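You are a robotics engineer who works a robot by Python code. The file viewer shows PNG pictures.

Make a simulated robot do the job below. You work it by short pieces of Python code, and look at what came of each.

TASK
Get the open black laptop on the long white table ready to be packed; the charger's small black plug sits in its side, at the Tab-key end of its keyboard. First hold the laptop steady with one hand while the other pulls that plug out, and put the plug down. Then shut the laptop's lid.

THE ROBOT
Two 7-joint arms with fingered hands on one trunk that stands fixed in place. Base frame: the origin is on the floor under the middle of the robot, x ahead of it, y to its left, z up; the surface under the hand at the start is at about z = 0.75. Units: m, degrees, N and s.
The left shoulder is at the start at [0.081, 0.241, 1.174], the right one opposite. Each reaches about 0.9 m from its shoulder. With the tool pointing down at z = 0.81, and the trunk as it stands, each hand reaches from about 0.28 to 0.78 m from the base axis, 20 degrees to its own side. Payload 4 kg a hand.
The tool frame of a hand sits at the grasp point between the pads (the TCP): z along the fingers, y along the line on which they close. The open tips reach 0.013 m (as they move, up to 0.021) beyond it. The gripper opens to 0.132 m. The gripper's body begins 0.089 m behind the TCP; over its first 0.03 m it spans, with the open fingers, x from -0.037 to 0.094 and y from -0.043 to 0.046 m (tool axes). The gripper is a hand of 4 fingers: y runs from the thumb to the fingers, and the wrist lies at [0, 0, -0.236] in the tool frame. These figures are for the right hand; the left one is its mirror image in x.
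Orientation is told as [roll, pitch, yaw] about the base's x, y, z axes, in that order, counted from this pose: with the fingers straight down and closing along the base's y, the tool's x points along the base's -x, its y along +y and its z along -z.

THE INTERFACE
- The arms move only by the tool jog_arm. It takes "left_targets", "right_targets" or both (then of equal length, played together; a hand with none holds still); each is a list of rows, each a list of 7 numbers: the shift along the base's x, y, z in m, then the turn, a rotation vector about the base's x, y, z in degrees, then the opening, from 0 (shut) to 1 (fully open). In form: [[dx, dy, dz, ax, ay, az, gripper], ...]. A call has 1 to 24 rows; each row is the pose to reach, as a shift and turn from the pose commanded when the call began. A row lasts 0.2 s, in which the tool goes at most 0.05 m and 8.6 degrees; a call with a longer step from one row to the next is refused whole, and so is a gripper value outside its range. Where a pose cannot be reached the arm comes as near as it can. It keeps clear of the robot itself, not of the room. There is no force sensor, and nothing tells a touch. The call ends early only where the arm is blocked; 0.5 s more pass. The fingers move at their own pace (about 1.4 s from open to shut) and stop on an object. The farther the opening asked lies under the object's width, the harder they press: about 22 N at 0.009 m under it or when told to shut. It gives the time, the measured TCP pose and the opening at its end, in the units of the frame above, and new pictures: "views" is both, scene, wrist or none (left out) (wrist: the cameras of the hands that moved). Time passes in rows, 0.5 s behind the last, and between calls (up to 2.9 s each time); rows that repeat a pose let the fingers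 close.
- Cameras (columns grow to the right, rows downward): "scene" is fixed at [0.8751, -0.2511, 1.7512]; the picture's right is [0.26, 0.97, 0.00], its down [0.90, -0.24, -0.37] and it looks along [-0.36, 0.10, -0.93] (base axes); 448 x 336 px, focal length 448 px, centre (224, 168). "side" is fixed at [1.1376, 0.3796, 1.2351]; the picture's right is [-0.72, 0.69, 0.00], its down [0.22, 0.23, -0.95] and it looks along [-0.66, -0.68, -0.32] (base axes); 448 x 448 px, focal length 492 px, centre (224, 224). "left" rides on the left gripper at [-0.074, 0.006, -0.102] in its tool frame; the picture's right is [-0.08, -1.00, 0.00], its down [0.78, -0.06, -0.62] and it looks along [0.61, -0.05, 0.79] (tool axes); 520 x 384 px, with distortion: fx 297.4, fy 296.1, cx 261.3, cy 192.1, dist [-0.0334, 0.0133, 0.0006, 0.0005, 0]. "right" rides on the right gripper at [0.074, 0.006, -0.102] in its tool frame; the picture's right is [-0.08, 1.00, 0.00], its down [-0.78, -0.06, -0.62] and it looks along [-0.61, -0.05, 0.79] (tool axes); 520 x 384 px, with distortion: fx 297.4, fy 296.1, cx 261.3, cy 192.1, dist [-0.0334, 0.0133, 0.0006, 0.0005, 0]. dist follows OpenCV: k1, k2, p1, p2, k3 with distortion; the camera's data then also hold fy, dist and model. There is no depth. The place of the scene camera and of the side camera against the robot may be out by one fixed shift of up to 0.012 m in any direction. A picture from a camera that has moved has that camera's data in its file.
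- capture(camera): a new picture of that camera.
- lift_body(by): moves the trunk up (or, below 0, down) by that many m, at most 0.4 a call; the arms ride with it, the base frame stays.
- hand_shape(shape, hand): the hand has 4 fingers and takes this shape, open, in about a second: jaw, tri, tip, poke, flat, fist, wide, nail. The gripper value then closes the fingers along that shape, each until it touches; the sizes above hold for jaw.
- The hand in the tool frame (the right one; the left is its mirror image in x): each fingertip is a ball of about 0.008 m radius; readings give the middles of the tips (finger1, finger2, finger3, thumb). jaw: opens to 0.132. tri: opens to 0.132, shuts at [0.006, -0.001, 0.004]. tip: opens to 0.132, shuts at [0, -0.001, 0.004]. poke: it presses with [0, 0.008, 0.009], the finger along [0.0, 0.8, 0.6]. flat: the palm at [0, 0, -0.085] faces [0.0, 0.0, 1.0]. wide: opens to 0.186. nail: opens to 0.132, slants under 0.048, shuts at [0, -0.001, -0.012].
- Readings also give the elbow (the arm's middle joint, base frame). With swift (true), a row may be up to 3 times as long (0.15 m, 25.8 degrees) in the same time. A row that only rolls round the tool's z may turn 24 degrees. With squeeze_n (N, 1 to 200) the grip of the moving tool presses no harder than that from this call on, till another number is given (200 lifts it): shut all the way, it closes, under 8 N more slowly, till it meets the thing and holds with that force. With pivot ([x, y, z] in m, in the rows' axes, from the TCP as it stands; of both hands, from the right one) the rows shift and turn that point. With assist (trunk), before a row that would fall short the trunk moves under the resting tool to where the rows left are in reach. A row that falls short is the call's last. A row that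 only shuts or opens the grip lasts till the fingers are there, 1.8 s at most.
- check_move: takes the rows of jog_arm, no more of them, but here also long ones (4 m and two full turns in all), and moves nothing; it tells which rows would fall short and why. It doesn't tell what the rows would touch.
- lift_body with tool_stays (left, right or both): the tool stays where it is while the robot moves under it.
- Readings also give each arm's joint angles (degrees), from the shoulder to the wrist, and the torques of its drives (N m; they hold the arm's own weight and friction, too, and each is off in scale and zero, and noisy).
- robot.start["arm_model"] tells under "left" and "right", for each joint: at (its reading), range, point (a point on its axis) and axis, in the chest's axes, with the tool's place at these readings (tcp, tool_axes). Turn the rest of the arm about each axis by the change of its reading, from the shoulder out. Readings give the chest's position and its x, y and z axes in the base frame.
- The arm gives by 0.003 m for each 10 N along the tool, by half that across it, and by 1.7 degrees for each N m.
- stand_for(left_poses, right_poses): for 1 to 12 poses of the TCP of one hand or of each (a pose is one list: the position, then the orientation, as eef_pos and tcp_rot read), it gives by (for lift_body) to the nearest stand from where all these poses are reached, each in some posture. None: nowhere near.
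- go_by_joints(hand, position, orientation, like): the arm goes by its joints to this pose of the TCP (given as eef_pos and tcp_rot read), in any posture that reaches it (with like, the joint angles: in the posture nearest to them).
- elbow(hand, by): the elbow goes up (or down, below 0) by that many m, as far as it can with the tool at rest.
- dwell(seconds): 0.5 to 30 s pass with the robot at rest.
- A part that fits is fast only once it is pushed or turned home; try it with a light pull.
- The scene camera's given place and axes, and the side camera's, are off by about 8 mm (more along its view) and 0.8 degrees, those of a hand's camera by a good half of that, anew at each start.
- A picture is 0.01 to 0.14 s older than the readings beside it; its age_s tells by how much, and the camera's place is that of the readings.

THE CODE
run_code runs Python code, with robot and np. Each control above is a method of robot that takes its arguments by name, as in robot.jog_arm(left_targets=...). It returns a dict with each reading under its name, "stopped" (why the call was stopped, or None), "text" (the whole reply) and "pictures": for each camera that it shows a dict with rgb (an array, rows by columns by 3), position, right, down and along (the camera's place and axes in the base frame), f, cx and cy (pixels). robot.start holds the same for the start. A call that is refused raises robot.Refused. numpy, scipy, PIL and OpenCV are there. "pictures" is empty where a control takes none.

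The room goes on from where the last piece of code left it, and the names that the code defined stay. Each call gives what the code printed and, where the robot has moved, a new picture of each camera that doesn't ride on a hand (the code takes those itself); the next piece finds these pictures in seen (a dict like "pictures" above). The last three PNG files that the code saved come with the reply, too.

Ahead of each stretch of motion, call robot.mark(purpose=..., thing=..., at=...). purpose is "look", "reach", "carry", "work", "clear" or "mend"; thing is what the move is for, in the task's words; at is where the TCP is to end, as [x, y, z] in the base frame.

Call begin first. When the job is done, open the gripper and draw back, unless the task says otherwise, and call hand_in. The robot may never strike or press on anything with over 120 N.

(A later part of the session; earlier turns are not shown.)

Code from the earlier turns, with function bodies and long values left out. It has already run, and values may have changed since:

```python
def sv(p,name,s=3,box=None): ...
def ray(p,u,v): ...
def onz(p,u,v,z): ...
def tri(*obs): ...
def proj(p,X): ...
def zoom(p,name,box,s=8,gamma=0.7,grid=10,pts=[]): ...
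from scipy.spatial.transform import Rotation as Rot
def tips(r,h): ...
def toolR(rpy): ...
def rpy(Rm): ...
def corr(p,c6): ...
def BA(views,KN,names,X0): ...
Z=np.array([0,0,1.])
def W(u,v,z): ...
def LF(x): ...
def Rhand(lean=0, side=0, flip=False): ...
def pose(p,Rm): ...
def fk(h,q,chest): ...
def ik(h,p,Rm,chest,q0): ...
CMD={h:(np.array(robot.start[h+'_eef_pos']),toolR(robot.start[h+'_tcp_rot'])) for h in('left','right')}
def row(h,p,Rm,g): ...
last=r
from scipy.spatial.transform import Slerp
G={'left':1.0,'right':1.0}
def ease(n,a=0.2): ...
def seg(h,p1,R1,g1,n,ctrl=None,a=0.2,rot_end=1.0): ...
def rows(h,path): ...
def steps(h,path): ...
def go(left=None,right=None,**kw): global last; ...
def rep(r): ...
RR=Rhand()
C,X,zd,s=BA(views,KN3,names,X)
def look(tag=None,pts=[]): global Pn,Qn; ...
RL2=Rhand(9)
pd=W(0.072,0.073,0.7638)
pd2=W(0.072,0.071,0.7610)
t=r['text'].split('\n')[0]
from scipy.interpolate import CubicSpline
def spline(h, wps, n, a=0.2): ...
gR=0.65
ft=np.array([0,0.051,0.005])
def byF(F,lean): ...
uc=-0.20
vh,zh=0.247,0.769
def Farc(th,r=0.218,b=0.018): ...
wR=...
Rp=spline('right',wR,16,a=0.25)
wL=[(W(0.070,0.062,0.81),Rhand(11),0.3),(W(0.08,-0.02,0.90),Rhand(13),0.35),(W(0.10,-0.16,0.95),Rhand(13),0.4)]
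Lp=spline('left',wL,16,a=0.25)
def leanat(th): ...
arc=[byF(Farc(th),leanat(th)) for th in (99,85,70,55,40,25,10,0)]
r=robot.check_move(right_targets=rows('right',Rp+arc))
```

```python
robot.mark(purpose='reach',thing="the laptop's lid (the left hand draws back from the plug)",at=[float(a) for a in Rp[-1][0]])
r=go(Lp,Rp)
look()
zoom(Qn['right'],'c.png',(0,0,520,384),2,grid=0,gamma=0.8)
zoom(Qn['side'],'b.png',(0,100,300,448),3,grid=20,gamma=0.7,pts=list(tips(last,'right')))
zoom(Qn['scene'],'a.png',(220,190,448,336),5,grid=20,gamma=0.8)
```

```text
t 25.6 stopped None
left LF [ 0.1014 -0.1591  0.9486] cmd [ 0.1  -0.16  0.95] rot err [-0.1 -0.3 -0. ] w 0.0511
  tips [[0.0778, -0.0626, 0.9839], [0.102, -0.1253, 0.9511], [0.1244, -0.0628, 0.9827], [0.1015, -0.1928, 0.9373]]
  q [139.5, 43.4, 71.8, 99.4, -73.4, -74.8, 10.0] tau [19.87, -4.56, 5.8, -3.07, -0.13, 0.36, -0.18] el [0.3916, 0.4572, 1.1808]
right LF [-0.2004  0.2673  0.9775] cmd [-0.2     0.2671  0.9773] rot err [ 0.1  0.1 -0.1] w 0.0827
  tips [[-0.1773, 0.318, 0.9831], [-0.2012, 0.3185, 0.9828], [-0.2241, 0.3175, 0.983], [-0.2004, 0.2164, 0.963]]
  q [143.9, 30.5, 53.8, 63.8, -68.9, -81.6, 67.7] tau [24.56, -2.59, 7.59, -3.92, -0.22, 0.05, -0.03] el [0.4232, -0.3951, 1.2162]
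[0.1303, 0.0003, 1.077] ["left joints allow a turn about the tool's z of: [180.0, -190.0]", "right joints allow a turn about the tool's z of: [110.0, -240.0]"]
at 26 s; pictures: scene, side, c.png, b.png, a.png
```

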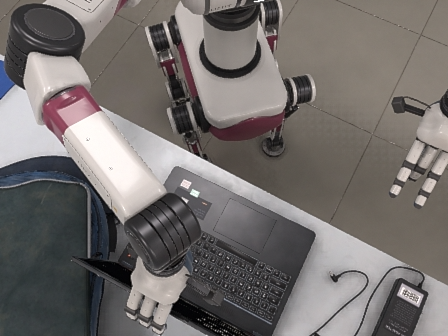

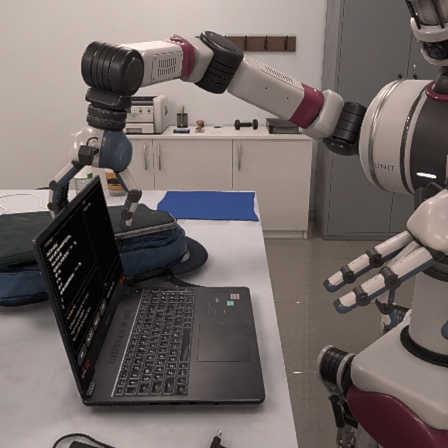

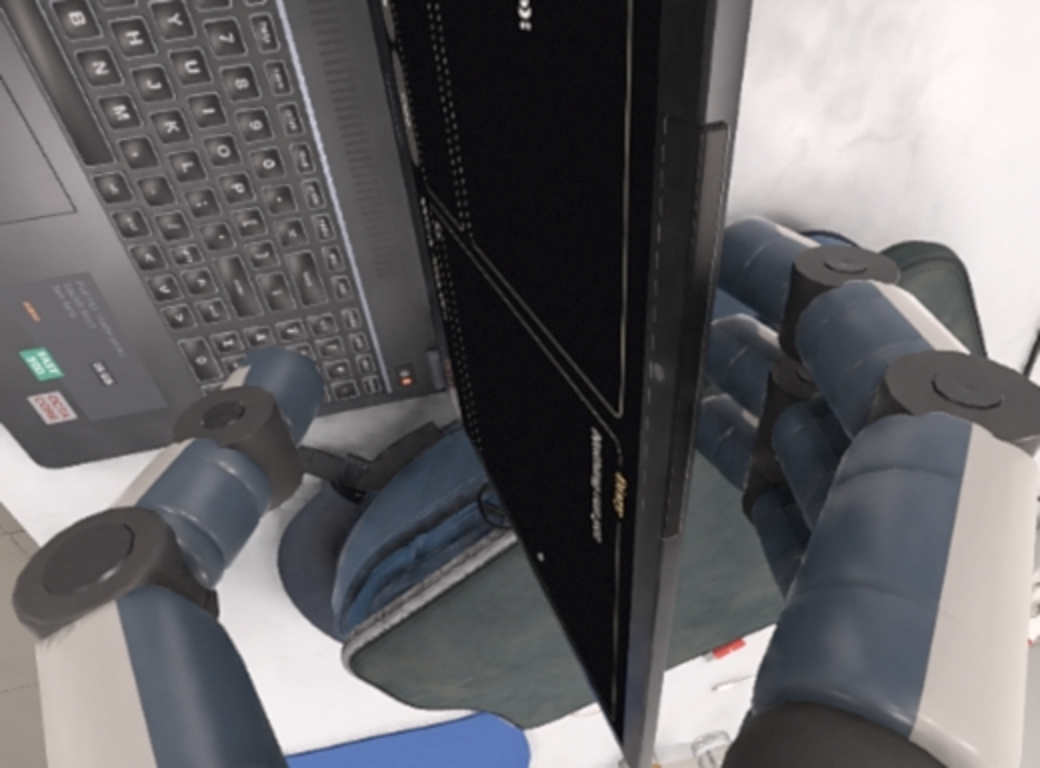

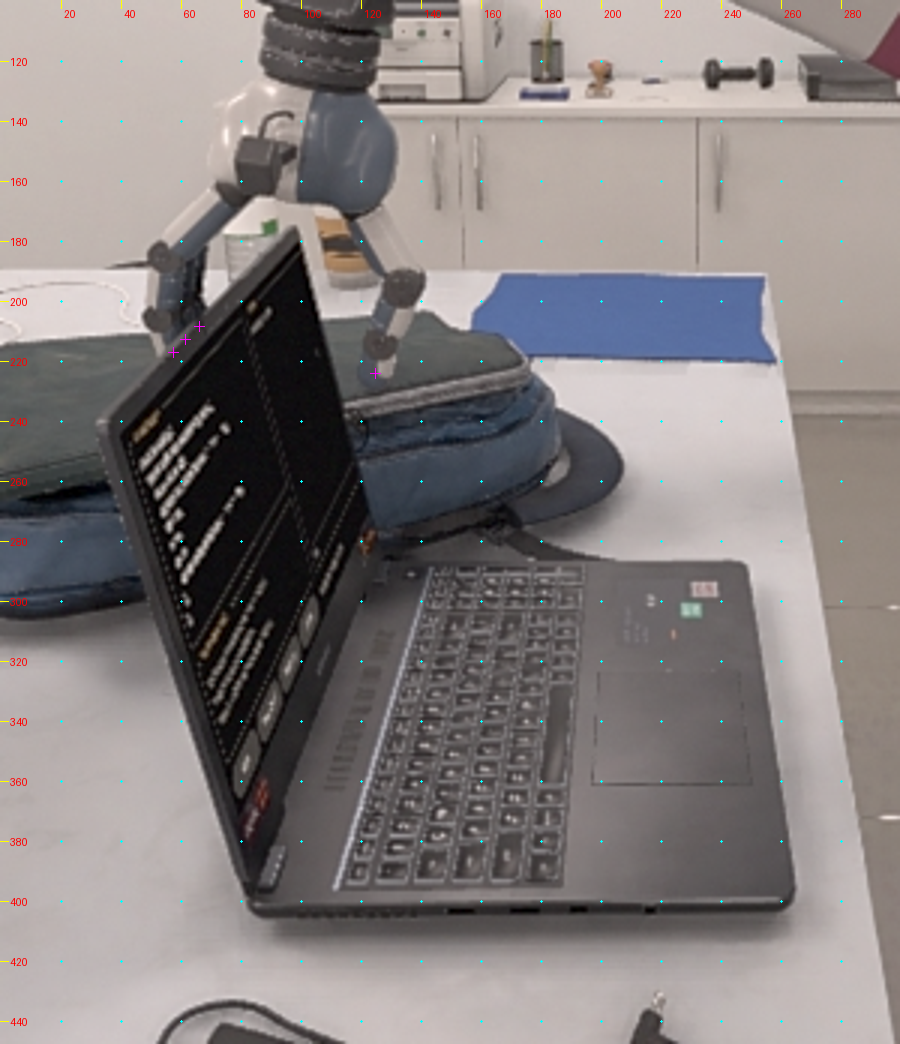

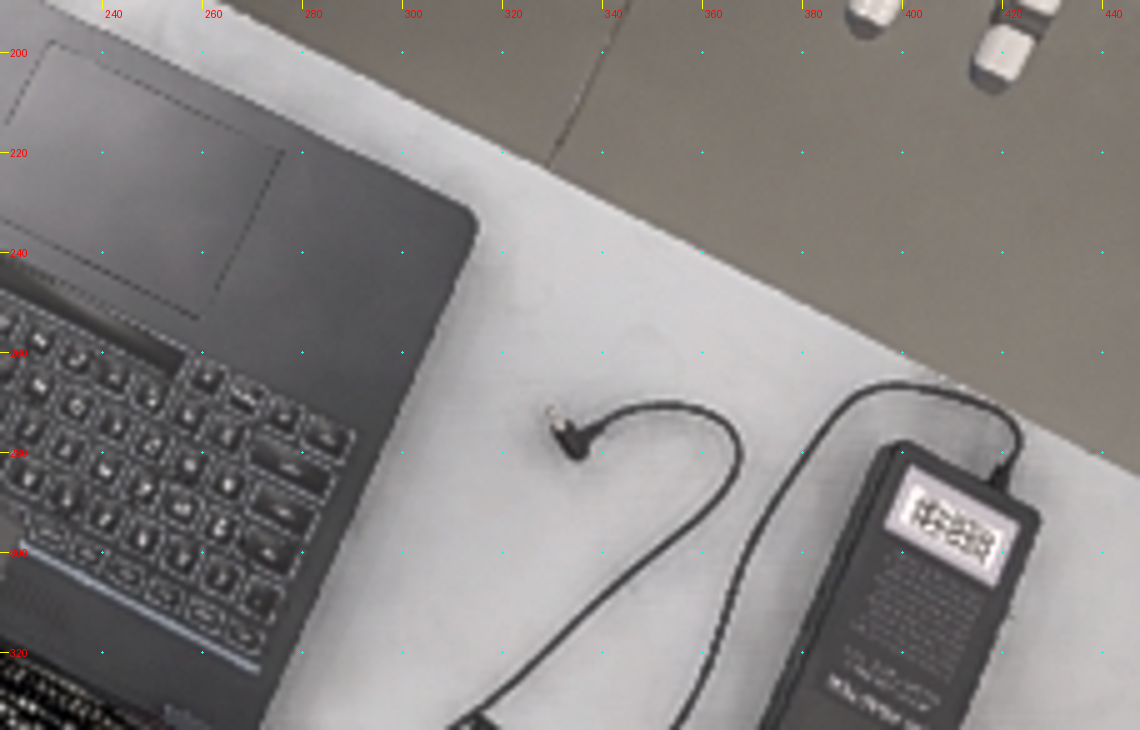

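```python
ths=[102,99.5,96,91,85,78.5,72,65.5,59,53,48,45]
A1=[byF(Farc(th),leanat(th)) for th in ths]
A2=[byF(Farc(th),leanat(th)) for th in (38,30,22,14,7,0)]
print(steps('right',A1))
r=robot.check_move(right_targets=rows('right',A1+A2));t=r['text'].split('\n')[0];print(t)
if 'every row' in t:
    robot.mark(purpose='work',thing="shut the laptop's lid",at=[float(a) for a in A2[-1][0]])
    r=go(None,A1)
    look()
    def lidpts(th):
        t=np.radians(th);return [W(u,vh-0.245*np.cos(t)+0.01*np.sin(t),zh+0.245*np.sin(t)+0.01*np.cos(t)) for u in(0,-0.36)]
    zoom(Qn['right'],'c.png',(0,0,520,384),2,grid=0,gamma=0.8)
    zoom(Qn['side'],'b.png',(40,130,320,448),3.3,grid=20,gamma=0.7,pts=list(tips(last,'right'))+lidpts(45)+[X['tFL'],X['red']])
```

```text
(np.float64(0.02481643643023341), np.float64(1.1818181818181848))
every row is in reach
t 28.5 stopped None
left LF [ 0.1015 -0.1589  0.9487] cmd [ 0.1  -0.16  0.95] rot err [-0.1 -0.3 -0. ] w 0.0511
  tips [[0.0779, -0.0624, 0.984], [0.1021, -0.1251, 0.9512], [0.1245, -0.0626, 0.9828], [0.1016, -0.1926, 0.9374]]
  q [139.6, 43.4, 71.8, 99.3, -73.4, -74.8, 10.0] tau [20.49, -3.83, 5.57, -3.15, -0.12, 0.32, -0.17] el [0.3937, 0.4522, 1.1799]
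right LF [-0.2005  0.0557  0.9396] cmd [-0.2     0.0544  0.9391] rot err [ 0.  -0.1 -0.1] w 0.0846
  tips [[-0.1776, 0.1053, 0.9367], [-0.2013, 0.1071, 0.9361], [-0.2237, 0.106, 0.9368], [-0.1999, 0.0026, 0.9336]]
  q [150.5, 34.2, 57.0, 101.6, -63.3, -76.2, 98.1] tau [19.56, -2.05, 9.34, -3.54, 0.13, 0.05, -0.09] el [0.3944, -0.4121, 1.2372]
[0.1305, 0.0003, 1.0767] ["right joints allow a turn about the tool's z of: [90.0, -270.0]"]
at 28 s; pictures: scene, side, c.png, b.png
```

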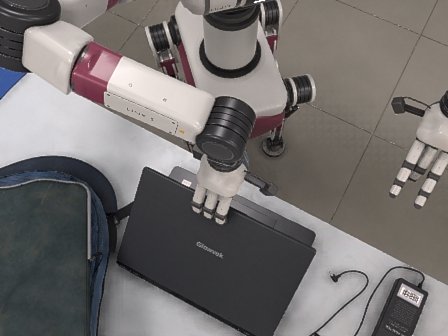

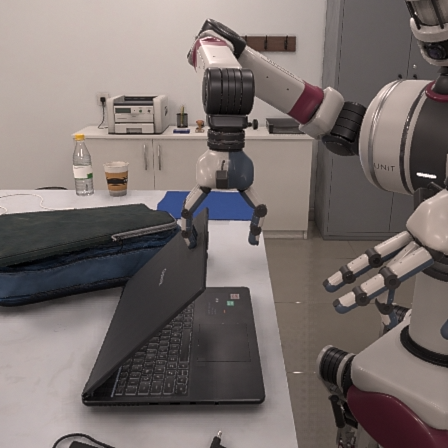

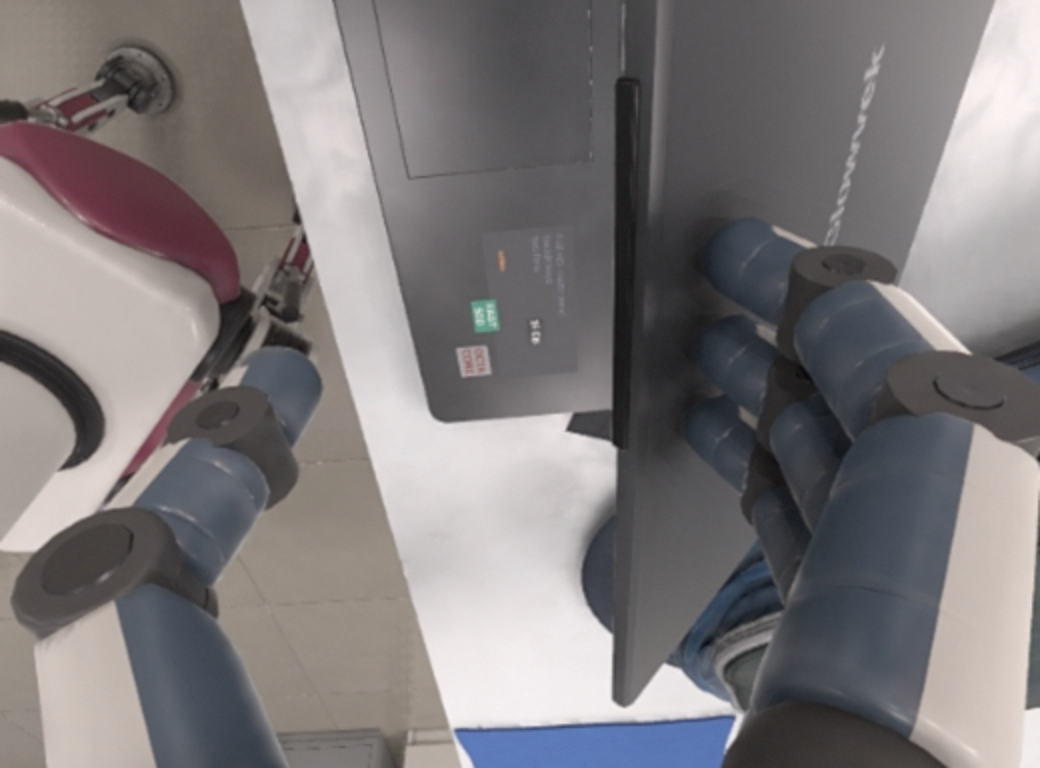

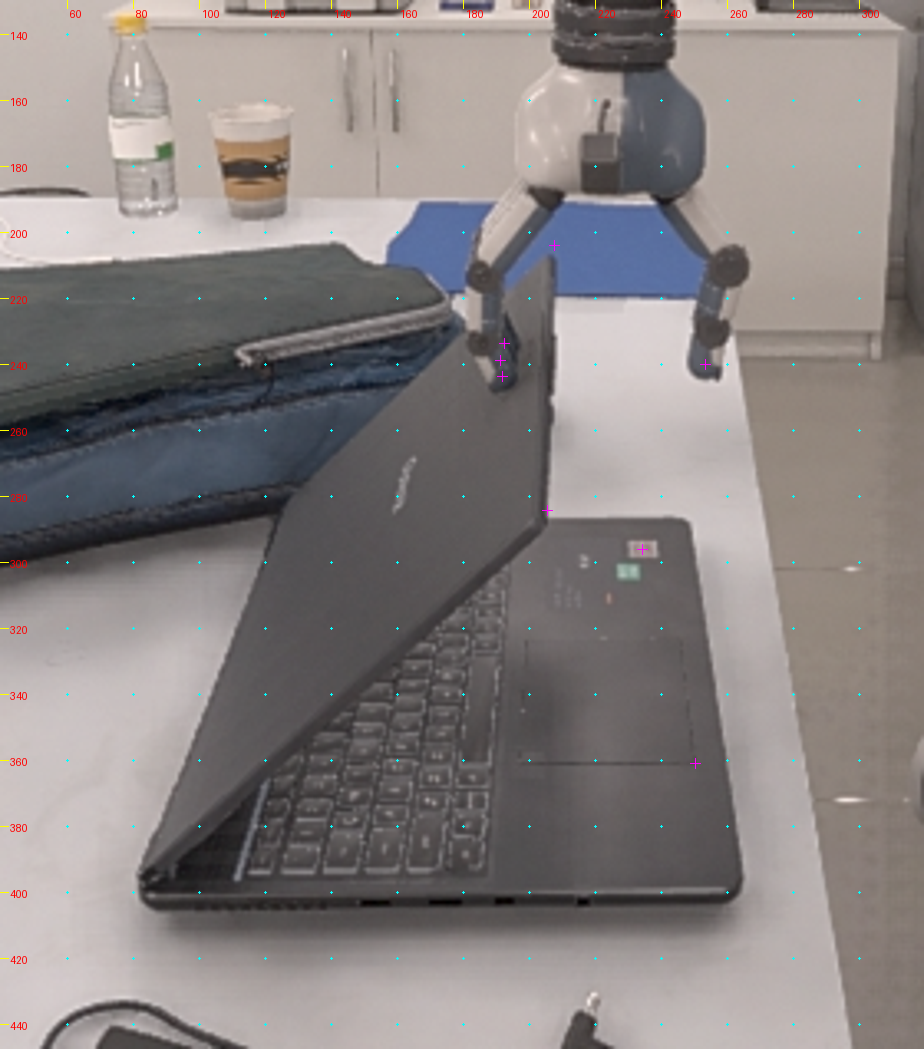

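```python
A2=[byF(Farc(th),leanat(th)) for th in (42,37,31,25,19,13.5,8.5,4.5,1.8,0.2,-0.6)]
tau_free=last['right_joint torques']
r=go(None,A2)
look()
zoom(Qn['right'],'c.png',(0,0,520,384),2,grid=0,gamma=0.8)
zoom(Qn['side'],'b.png',(70,260,290,430),5.5,grid=20,gamma=0.6,pts=list(tips(last,'right')))
```

```text
t 31.0 stopped None
left LF [ 0.0995 -0.1592  0.9508] cmd [ 0.1  -0.16  0.95] rot err [-0.1 -0.3 -0. ] w 0.0511
  tips [[0.0759, -0.0627, 0.9861], [0.1, -0.1253, 0.9533], [0.1225, -0.0629, 0.9849], [0.0995, -0.1929, 0.9395]]
  q [139.6, 43.4, 71.8, 99.4, -73.3, -74.8, 10.0] tau [19.55, -4.72, 5.65, -3.4, -0.17, 0.41, -0.21] el [0.3937, 0.4522, 1.1799]
right LF [-0.2    -0.0212  0.7929] cmd [-0.2    -0.0222  0.7897] rot err [-0.3 -0.5 -0.2] w 0.0851
  tips [[-0.1771, 0.0303, 0.789], [-0.1995, 0.0308, 0.7881], [-0.2236, 0.0307, 0.7884], [-0.1994, -0.0745, 0.7882]]
  q [139.6, 27.3, 50.2, 113.4, -76.5, -57.7, 116.8] tau [16.61, -0.65, 6.03, -1.38, 0.02, 0.98, -0.14] el [0.4415, -0.3776, 1.194]
[0.1301, -0.0005, 1.0752] ["right joints allow a turn about the tool's z of: [120.0, -290.0]"]
at 31 s; pictures: scene, side, c.png, b.png
```

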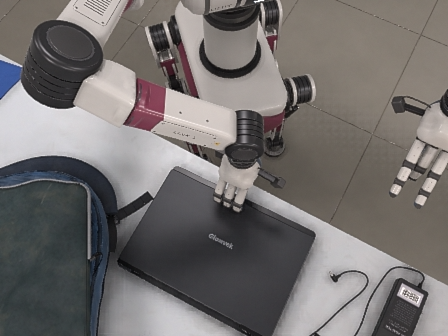

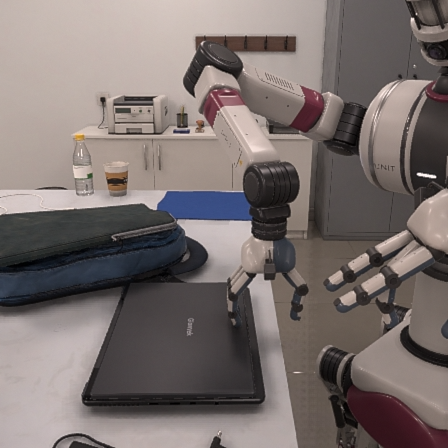

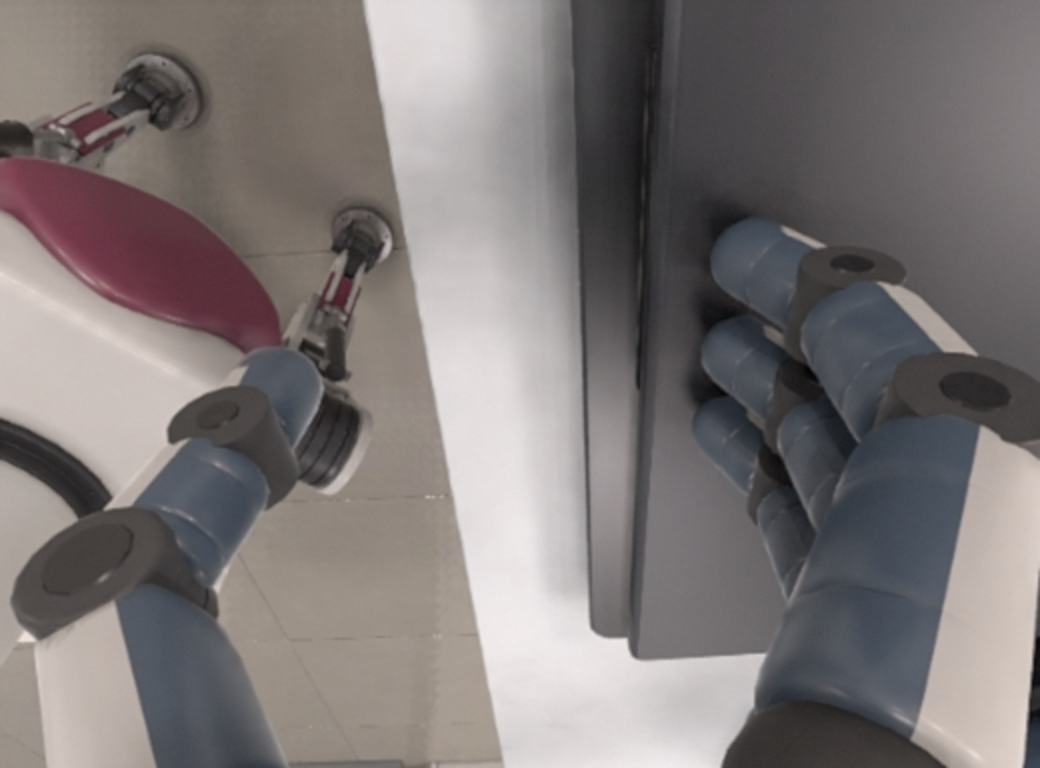

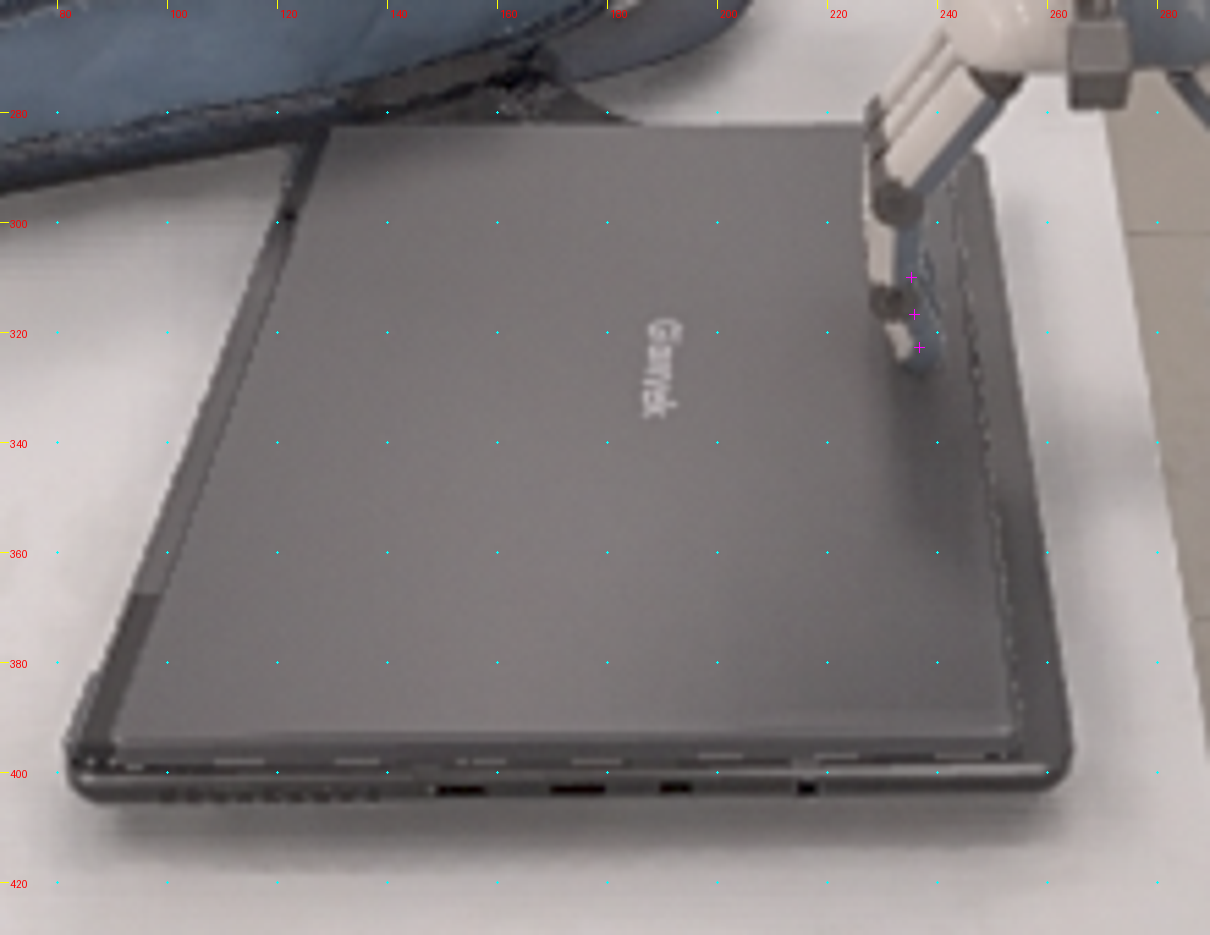

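```python
wR=[(W(-0.2,-0.023,0.83),RR,0.68),(W(-0.215,-0.04,0.89),Rhand(3),0.85),(W(-0.25,-0.07,0.95),Rhand(6),1.0)]
Rp=spline('right',wR,8,a=0.3)
Lp=seg('left',CMD['left'][0],CMD['left'][1],1.0,8)
r=robot.check_move(left_targets=rows('left',Lp),right_targets=rows('right',Rp));t=r['text'].split('\n')[0];print(t)
if 'every row' in t:
    robot.mark(purpose='clear',thing="the laptop's lid",at=[float(a) for a in Rp[-1][0]])
    r=go(Lp,Rp)
    look()
    zoom(Qn['side'],'b.png',(60,260,300,448),5,grid=0,gamma=0.6)
    zoom(Qn['scene'],'a.png',(0,100,448,336),3,grid=0,gamma=0.8)
    zoom(Qn['right'],'c.png',(0,0,520,384),2,grid=0,gamma=0.8)
```

```text
every row is in reach
t 33.0 stopped None
left LF [ 0.1002 -0.1585  0.9491] cmd [ 0.1  -0.16  0.95] rot err [-0.1 -0.3 -0. ] w 0.1284
  tips [[0.0766, -0.0621, 0.9844], [0.0998, -0.0851, 0.9615], [0.1232, -0.0622, 0.9832], [0.1002, -0.2287, 0.9281]]
  q [138.9, 43.7, 73.3, 99.4, -73.9, -75.8, 10.2] tau [20.76, -3.65, 5.87, -3.35, -0.01, 0.27, -0.2] el [0.3945, 0.4582, 1.1761]
right LF [-0.2485 -0.0686  0.9491] cmd [-0.25 -0.07  0.95] rot err [ 0.   0.  -0.2] w 0.1301
  tips [[-0.2261, 0.0052, 0.952], [-0.2495, 0.0044, 0.9518], [-0.2719, 0.0058, 0.9518], [-0.2481, -0.1443, 0.9376]]
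  q [156.6, 34.3, 65.0, 125.9, -64.4, -75.9, 123.1] tau [16.2, -1.21, 7.73, -4.12, -0.06, -0.27, -0.07] el [0.3748, -0.4082, 1.2653]
[0.132, -0.0001, 1.0749] ["left joints allow a turn about the tool's z of: [180.0, -190.0]", "right joints allow a turn about the tool's z of: [50.0, -300.0]"]
at 33 s; pictures: scene, side, b.png, a.png, c.png
```

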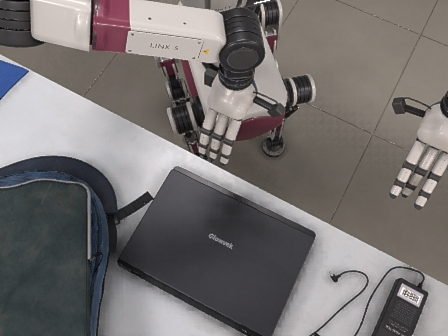

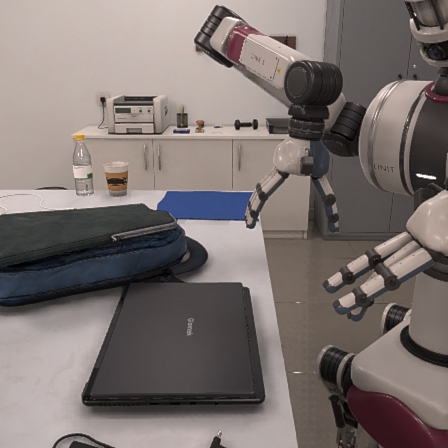

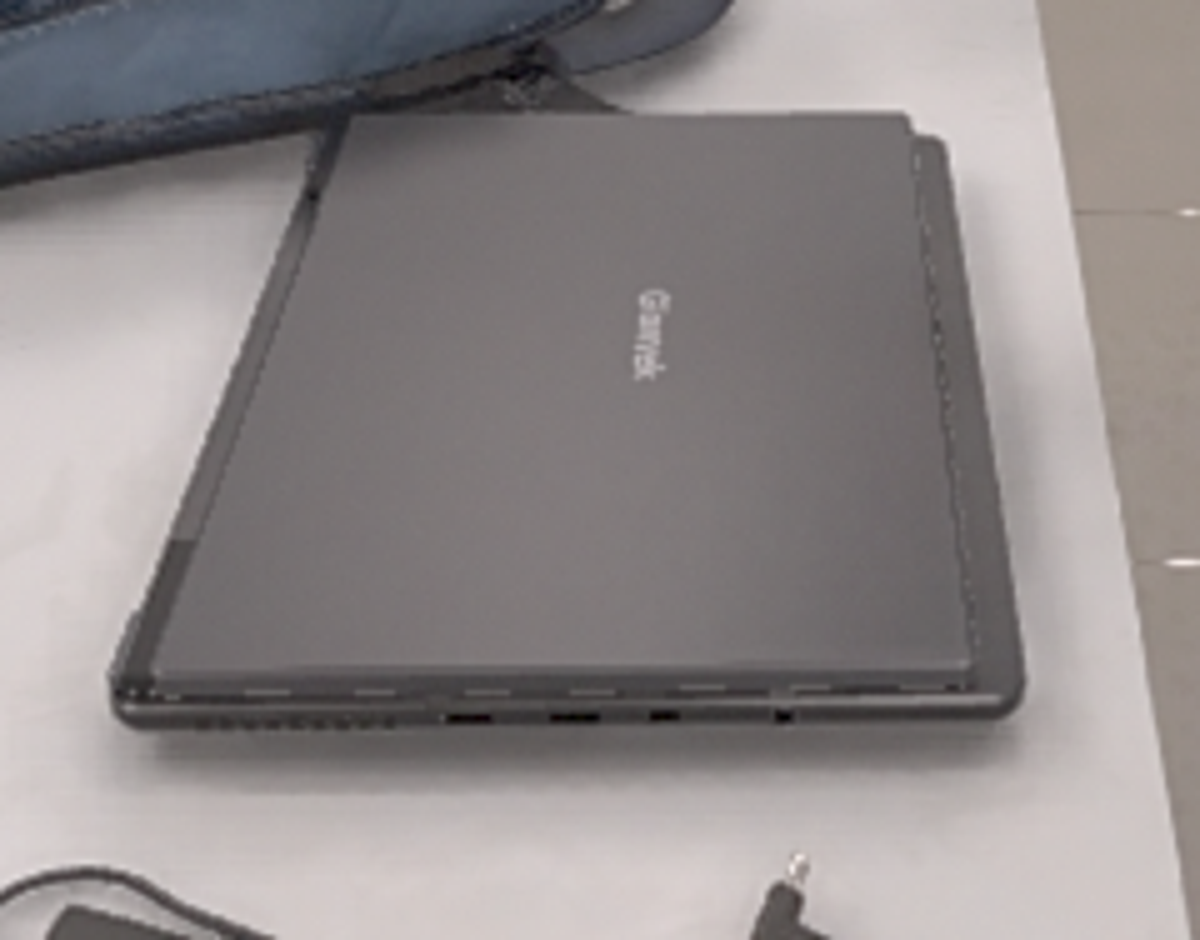

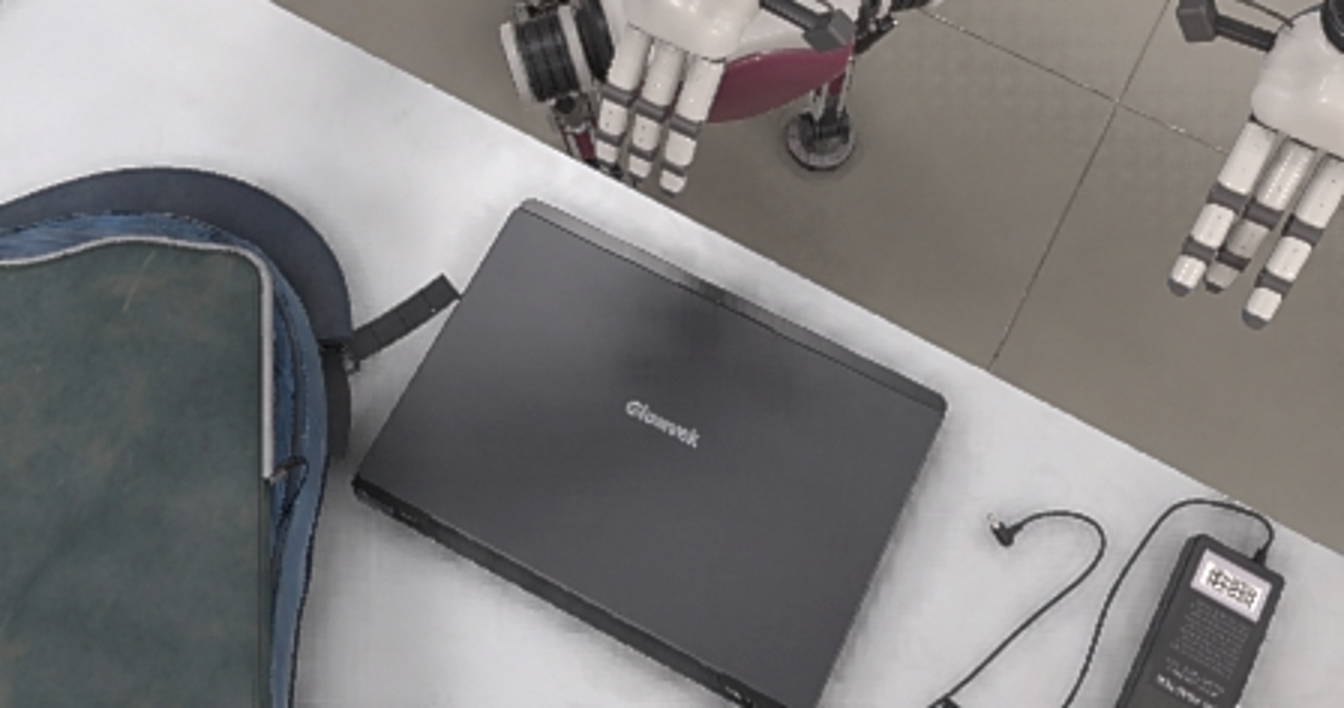

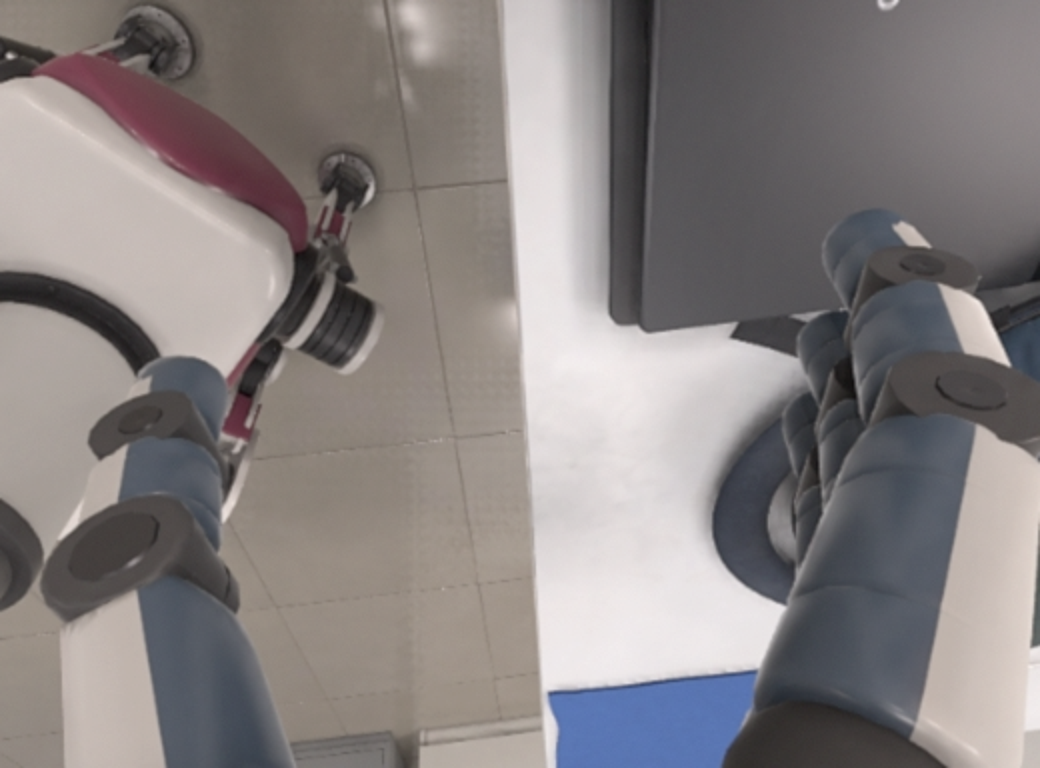

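Request:
hand_in()

```text
Handed in.
```

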